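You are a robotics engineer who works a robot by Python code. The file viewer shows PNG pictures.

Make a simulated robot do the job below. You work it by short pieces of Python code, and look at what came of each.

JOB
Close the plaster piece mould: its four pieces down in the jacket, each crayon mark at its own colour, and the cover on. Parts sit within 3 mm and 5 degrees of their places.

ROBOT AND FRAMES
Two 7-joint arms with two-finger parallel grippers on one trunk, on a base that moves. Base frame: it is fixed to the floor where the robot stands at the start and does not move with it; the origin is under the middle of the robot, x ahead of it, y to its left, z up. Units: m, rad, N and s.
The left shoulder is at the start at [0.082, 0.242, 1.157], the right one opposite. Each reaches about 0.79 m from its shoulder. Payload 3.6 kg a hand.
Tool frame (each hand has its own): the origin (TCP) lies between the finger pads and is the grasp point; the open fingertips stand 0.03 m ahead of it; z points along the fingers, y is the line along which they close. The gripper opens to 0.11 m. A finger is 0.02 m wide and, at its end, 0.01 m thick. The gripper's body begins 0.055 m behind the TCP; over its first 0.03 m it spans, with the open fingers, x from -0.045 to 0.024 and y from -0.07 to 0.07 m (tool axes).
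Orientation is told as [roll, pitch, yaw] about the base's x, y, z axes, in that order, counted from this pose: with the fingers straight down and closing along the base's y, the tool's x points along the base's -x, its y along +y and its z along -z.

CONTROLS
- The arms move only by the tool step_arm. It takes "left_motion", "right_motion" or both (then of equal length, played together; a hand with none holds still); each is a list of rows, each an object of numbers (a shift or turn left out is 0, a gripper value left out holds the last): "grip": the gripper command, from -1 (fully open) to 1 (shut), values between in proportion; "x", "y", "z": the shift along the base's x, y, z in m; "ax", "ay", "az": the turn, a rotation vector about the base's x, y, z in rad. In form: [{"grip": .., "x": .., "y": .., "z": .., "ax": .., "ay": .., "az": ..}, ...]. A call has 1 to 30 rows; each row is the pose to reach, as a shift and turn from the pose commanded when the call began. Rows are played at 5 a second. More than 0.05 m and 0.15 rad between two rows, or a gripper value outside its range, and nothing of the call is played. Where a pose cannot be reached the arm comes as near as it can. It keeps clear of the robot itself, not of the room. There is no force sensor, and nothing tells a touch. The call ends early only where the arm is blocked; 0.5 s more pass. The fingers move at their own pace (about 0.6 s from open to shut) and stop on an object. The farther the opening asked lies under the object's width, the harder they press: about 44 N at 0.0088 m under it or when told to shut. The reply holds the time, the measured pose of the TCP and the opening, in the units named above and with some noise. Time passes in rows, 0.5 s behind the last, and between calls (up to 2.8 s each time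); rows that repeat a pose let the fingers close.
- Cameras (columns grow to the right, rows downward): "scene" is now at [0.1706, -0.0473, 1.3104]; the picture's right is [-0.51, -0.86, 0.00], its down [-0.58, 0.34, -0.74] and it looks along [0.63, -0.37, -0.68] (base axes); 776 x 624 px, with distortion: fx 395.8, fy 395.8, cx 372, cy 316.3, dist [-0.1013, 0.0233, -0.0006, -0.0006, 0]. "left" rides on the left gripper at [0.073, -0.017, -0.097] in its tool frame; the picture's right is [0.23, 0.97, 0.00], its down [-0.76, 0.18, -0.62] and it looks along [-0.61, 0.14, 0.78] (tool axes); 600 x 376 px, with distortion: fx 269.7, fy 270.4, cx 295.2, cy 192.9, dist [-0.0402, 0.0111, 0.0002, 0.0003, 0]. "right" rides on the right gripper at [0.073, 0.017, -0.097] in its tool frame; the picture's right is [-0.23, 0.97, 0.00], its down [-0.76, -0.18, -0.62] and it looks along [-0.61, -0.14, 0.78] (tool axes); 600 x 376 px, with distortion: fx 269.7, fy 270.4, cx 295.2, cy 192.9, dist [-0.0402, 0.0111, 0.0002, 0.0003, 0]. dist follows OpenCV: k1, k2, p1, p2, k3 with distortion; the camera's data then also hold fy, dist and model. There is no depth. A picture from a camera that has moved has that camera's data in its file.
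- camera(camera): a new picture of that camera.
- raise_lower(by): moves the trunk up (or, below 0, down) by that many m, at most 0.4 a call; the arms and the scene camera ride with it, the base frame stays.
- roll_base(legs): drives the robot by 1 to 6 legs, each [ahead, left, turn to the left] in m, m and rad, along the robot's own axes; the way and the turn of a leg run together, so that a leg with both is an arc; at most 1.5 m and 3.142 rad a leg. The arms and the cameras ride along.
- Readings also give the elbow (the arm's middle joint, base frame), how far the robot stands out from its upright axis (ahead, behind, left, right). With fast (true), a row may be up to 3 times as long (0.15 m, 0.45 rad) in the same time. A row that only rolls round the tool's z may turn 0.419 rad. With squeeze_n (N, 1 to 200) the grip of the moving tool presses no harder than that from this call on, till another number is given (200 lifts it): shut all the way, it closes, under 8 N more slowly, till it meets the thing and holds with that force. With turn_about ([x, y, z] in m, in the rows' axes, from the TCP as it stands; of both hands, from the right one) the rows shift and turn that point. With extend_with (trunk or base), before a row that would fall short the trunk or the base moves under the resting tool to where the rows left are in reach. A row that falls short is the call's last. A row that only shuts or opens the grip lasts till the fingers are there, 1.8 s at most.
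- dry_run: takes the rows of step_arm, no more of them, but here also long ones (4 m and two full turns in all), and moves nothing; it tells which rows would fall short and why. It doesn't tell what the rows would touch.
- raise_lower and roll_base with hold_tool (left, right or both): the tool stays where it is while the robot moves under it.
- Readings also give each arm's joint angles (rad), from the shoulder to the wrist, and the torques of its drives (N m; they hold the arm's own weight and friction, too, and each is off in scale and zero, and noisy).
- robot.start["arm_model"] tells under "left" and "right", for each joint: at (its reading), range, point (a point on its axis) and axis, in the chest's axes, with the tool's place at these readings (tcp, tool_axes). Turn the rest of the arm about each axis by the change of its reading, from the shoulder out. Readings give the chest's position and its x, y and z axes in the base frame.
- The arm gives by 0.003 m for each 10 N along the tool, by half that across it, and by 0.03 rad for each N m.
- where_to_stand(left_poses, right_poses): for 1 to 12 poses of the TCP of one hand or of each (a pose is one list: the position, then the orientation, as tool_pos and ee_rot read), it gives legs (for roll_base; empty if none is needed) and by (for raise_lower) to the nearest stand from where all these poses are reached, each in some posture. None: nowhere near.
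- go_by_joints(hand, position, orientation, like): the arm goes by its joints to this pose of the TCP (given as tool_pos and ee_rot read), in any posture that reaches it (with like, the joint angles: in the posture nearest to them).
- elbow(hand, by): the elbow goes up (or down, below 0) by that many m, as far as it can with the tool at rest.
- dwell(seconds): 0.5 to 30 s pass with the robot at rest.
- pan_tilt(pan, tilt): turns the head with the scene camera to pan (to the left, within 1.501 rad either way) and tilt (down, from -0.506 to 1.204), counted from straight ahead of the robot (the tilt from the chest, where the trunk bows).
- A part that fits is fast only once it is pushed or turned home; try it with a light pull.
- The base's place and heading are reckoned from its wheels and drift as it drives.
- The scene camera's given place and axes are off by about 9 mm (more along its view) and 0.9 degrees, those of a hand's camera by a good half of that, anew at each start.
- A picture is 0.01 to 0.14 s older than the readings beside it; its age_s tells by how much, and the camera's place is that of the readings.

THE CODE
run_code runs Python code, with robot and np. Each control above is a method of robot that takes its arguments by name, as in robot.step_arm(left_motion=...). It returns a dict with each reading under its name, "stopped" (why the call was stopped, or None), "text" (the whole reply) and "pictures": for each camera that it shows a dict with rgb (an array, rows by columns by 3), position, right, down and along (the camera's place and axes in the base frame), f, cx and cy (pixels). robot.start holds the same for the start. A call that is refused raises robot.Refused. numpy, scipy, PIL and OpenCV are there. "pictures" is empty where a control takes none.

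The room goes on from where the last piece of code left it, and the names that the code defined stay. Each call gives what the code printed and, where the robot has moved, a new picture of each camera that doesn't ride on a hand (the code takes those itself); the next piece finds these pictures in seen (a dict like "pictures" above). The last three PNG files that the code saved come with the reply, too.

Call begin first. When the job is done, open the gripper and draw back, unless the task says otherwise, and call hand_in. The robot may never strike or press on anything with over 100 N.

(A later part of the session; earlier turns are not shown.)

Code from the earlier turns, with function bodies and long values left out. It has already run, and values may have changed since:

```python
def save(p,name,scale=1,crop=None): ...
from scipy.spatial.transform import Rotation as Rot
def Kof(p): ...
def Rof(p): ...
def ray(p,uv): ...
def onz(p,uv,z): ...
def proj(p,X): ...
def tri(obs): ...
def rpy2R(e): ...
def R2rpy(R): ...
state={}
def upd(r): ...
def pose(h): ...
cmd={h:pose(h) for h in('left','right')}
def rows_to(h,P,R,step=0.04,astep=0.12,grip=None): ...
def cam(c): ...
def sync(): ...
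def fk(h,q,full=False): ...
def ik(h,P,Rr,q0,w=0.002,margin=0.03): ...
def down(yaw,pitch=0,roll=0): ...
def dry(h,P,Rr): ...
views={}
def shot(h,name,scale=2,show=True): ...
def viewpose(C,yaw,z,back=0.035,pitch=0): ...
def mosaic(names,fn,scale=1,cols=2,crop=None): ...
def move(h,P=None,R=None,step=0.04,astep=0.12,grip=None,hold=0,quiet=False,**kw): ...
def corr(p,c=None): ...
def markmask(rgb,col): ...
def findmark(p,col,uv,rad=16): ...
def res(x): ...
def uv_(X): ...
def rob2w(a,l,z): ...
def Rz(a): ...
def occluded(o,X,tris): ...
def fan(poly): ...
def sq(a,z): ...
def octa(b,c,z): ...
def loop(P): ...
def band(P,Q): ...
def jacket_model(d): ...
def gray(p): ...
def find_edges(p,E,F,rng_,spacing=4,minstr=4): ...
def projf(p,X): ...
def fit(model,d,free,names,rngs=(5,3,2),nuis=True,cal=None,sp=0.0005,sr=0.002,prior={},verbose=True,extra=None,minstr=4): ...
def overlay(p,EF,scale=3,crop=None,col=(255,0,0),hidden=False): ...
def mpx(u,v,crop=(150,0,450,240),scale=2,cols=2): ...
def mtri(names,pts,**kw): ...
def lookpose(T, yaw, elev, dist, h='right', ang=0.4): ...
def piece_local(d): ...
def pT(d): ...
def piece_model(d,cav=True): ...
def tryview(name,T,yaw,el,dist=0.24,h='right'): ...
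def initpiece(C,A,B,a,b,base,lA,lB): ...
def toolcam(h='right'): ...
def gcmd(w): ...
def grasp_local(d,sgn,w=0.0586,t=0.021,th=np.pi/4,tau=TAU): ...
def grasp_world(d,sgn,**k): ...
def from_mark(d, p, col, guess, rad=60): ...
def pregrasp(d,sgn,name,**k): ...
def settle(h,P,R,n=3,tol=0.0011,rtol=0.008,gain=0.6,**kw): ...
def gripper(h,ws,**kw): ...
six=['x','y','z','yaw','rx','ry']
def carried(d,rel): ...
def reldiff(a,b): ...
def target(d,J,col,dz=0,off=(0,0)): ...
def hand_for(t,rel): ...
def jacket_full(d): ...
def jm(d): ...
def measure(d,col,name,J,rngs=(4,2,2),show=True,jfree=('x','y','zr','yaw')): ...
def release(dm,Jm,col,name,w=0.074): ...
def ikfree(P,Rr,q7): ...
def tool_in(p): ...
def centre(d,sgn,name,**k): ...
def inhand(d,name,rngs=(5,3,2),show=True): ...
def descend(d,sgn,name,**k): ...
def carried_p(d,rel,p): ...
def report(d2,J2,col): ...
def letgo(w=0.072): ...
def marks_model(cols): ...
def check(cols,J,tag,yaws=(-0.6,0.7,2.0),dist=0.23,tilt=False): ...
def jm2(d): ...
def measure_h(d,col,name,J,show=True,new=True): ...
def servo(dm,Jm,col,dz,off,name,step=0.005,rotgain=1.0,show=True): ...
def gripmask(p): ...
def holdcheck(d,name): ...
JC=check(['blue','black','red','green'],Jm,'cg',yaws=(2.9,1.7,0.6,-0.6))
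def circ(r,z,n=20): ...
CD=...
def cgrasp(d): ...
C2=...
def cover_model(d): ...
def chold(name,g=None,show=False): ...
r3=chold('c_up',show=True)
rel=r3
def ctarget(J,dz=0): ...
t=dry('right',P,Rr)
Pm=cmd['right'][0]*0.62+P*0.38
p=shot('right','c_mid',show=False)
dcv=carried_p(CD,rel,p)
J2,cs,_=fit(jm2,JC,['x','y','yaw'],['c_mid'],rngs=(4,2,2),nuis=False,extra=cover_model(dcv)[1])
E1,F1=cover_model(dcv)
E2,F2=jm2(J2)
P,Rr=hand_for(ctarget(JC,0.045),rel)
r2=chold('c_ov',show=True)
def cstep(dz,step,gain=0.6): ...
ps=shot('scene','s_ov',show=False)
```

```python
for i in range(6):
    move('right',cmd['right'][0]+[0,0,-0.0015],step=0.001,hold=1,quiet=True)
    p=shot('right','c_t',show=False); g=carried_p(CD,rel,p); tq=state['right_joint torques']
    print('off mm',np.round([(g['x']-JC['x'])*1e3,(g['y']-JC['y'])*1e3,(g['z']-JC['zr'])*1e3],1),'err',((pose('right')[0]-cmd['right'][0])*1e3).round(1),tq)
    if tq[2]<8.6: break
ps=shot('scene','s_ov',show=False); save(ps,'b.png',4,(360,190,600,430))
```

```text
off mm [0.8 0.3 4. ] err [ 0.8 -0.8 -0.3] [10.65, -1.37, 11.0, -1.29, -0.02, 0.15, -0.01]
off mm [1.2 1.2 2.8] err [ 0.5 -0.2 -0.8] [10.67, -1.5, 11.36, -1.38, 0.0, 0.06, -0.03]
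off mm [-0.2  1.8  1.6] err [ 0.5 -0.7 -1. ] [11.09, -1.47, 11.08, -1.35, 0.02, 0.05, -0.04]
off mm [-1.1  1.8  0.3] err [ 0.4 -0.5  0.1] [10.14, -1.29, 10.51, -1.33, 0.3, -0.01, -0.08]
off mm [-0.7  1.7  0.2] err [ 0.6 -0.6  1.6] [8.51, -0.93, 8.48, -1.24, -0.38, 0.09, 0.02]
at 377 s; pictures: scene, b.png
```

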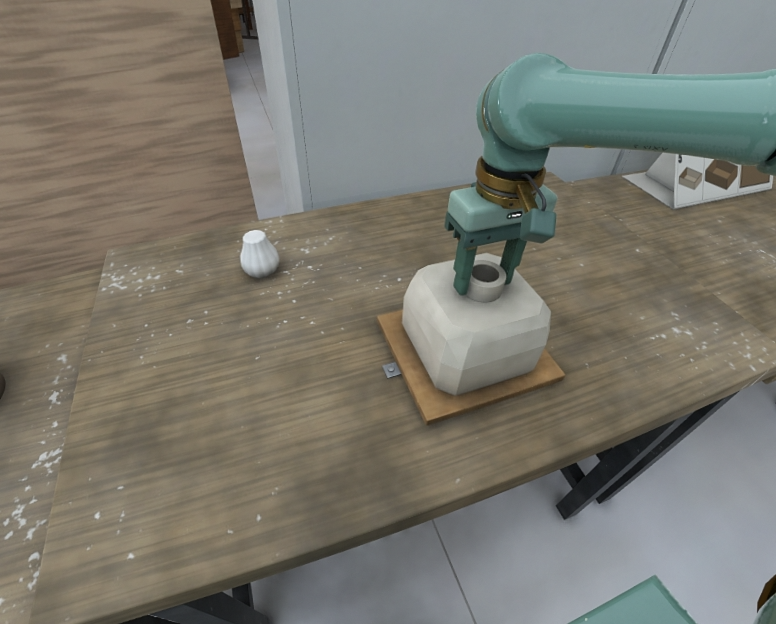

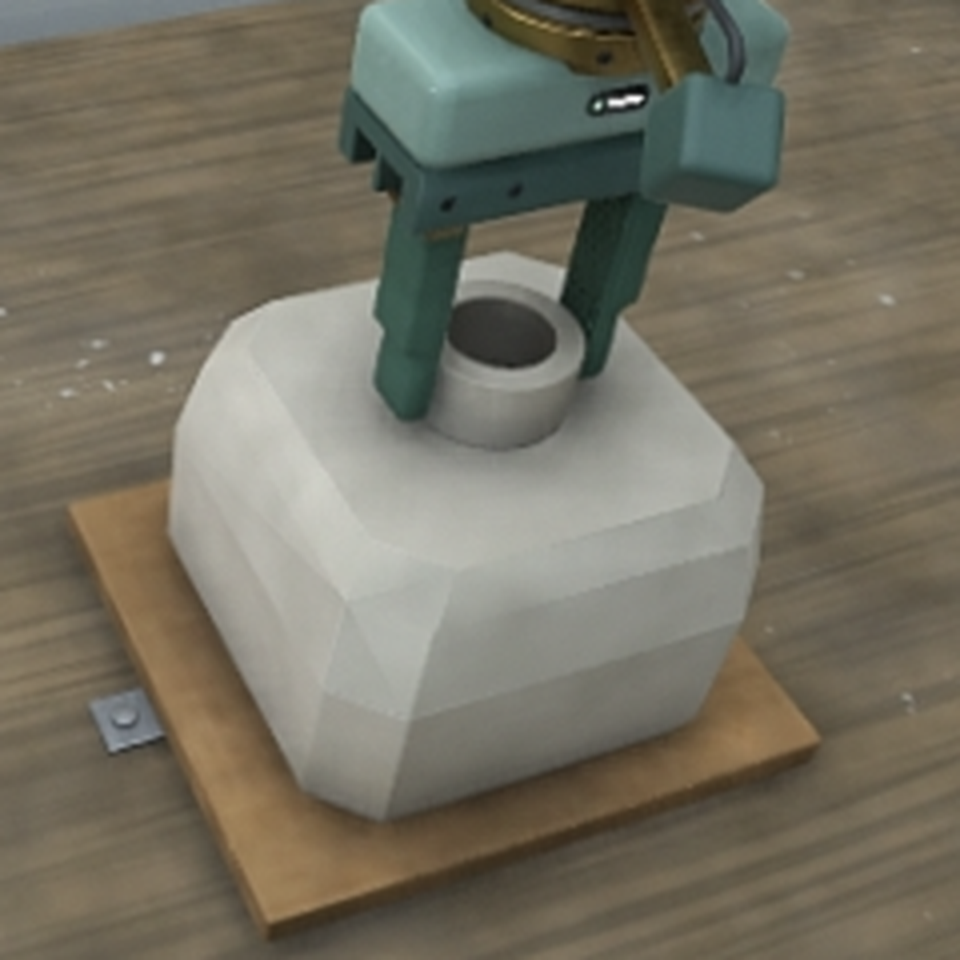

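```python
gripper('right',[0.053,0.056,0.06,0.066,0.074,0.085,0.085])
move('right',cmd['right'][0]+[0,0,0.035],step=0.007,quiet=True)
move('right',cmd['right'][0]+[0,0,0.07],step=0.02,grip=-1)
okf=[]
for i,(yaw,el) in enumerate([(-1.0,0.85),(0.3,0.9),(1.5,0.75),(2.6,0.95)]):
    if tryview('f%d'%i,[JC['x'],JC['y'],0.955],yaw,el,0.30): okf.append('f%d'%i)
g=ctarget(JC)
g,cs,_=fit(cover_model,g,six,okf,rngs=(4,2,2),minstr=3)
print('cover vs jacket mm',np.round([(g['x']-JC['x'])*1e3,(g['y']-JC['y'])*1e3,(g['z']-JC['zr'])*1e3],1),'deg',np.degrees([g['rx'],g['ry'],g['yaw']-JC['yaw']]).round(2))
mosaic(okf,'m.png',2.4,crop=(170,0,430,220),cols=2)
```

```text
w 0.0846 None
right pos [ 0.5825 -0.611   1.1076] rpy [-0.001  0.002 -0.192] err [ 1.4706 -0.2534  1.1125] [-0.0047 -0.0013  0.0004] w 0.1096
f0 [2.642, 0.778, -2.135, 2.229, 2.416, -1.798, 2.634]
f1 [2.433, 1.391, -1.85, 2.135, 2.433, -1.93, 0.909]
f2 [2.14, 1.096, -1.813, 1.299, 2.841, -2.07, -0.721]
f3 right hand would fall short: row 5, 6, 7, 8, 9, 10 (row 5: joint 5 at its end (1 is at the shoulder); short by 0.012 m and 0.122 rad; another posture of the arm reaches the last pose; with extend_with the robot looks for a place from which the rows are in reach)
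n [207, 267, 255] rms 0.344
x 0.5823(0.0004), y -0.6088(0.0004), z 0.9204(0.0004), yaw -0.1945(0.0018), rx 0.0001(0.0019), ry 0.0030(0.0019)
cover vs jacket mm [ 0.7  1.6 -0.1] deg [ 0.01  0.17 -0.  ]
at 390 s; pictures: scene, m.png
```

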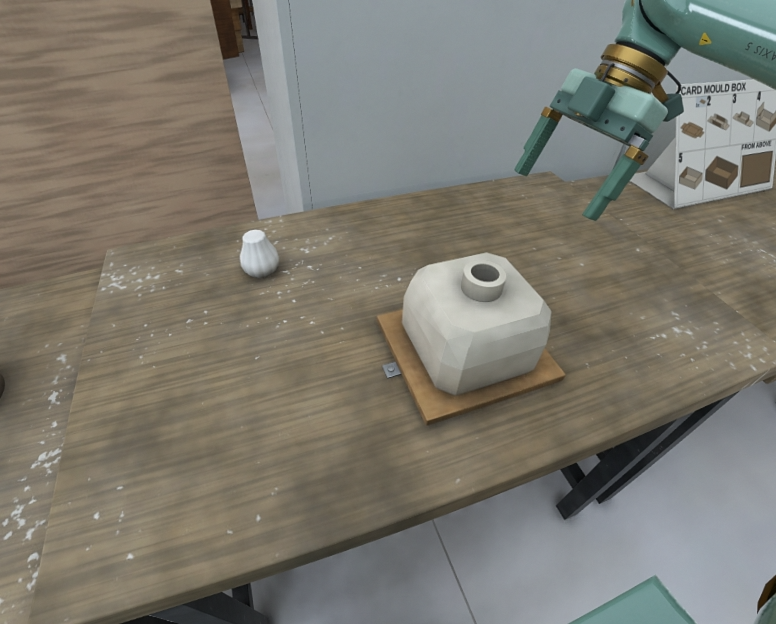

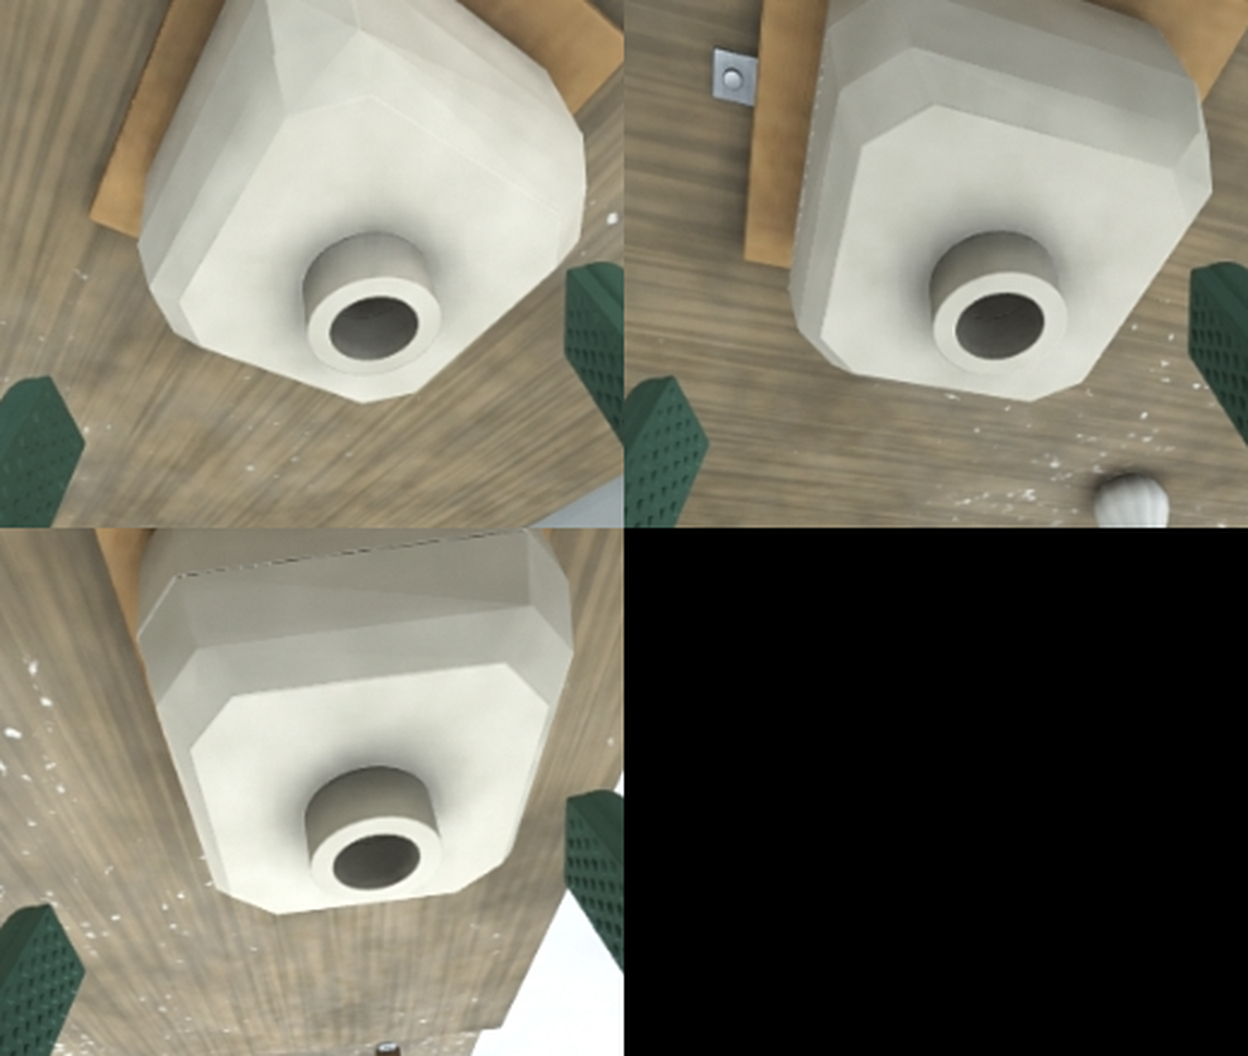

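```python
T=np.array([JC['x'],JC['y'],0.921])+Rz(JC['yaw'])@np.array([0,-0.083,0])
if tryview('f4',T,1.38,1.0,0.22):
    p=corr(views['f4']); u=projf(p,T[None])[0]; print(u, 'mm/px',0.22/270*1000)
    save(p,'a.png',5,(int(u[0])-120,int(u[1])-70,int(u[0])+120,int(u[1])+70))
move('right',cmd['right'][0]+[0,0,0.09])
P=rob2w(0.38,-0.45,1.15); t=dry('right',P,down(0.3,-0.2)); print(t)
if 'every' in t: move('right',P,down(0.3,-0.2))
upd(robot.pan_tilt(pan=-0.1,tilt=0.75)); upd(robot.dwell(seconds=2))
ps=shot('scene','s_end',show=False); u=proj(ps,[JC['x'],JC['y'],0.92])[0]; save(ps,'b.png',4,(int(u[0])-130,int(u[1])-110,int(u[0])+130,int(u[1])+110))
print('vase',onz(ps,proj(ps,[0.915,-0.405,0.85])[0],0.85),state['right_width'],state['left_width'])
```

```text
f4 [2.044, 1.189, -1.834, 1.585, 2.421, -1.834, -0.597]
[319.3623 111.1342] mm/px 0.8148148148148149
right pos [ 0.5753 -0.7247  1.1127] rpy [-0.01  -0.179  1.384] err [-1.1928  0.2728 -0.2426] [ 0.0062 -0.0112  0.0023] w 0.1096
every row is in reach
right pos [ 0.4461 -0.7448  1.1492] rpy [-0.004 -0.2    0.3  ] err [-0.038   1.4836 -0.8   ] [-0.0037 -0.0012 -0.0008] w 0.1096
vase [ 0.915 -0.405  0.85 ] 0.1096 0.1099
at 398 s; pictures: scene, a.png, b.png
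```

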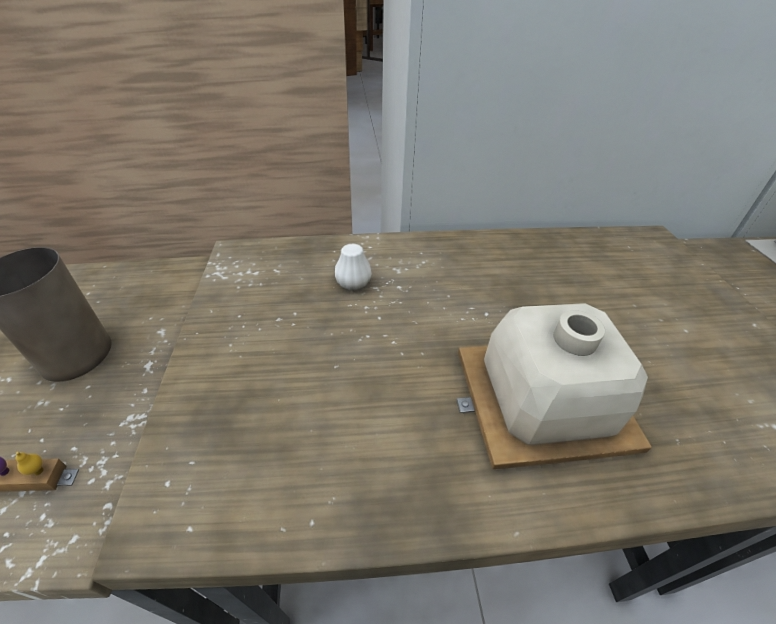

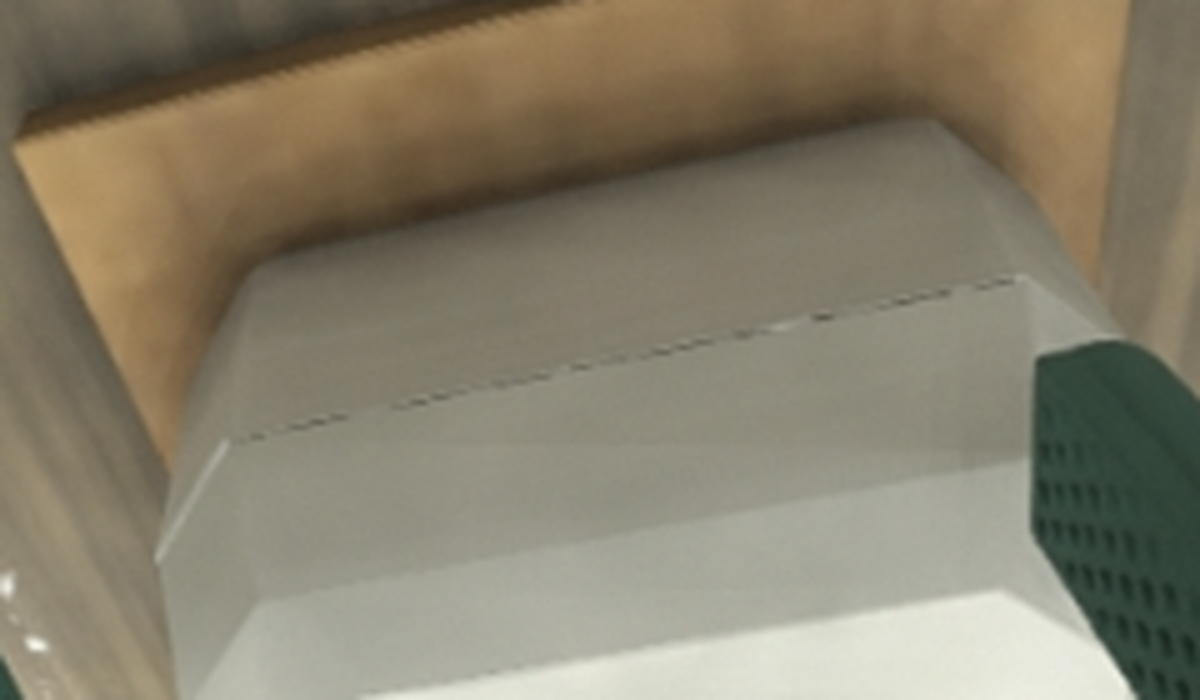

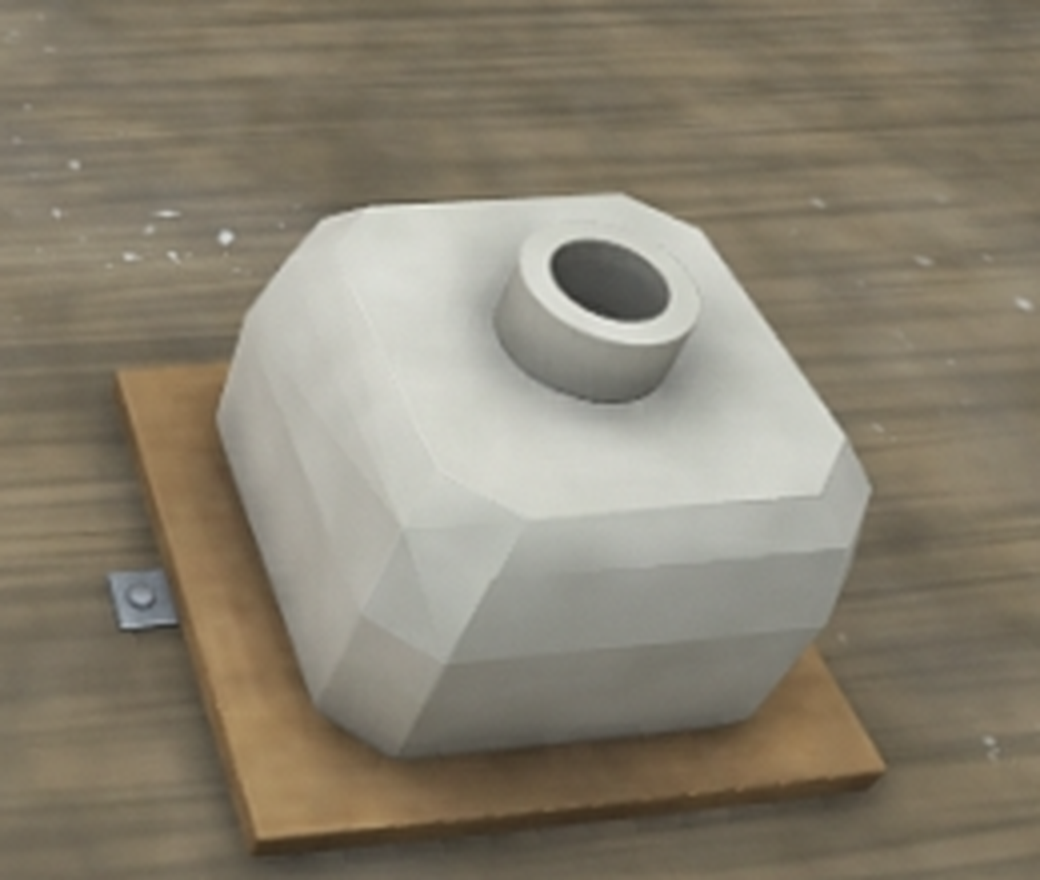

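Request:
hand_in()

```text
Handed in.
```

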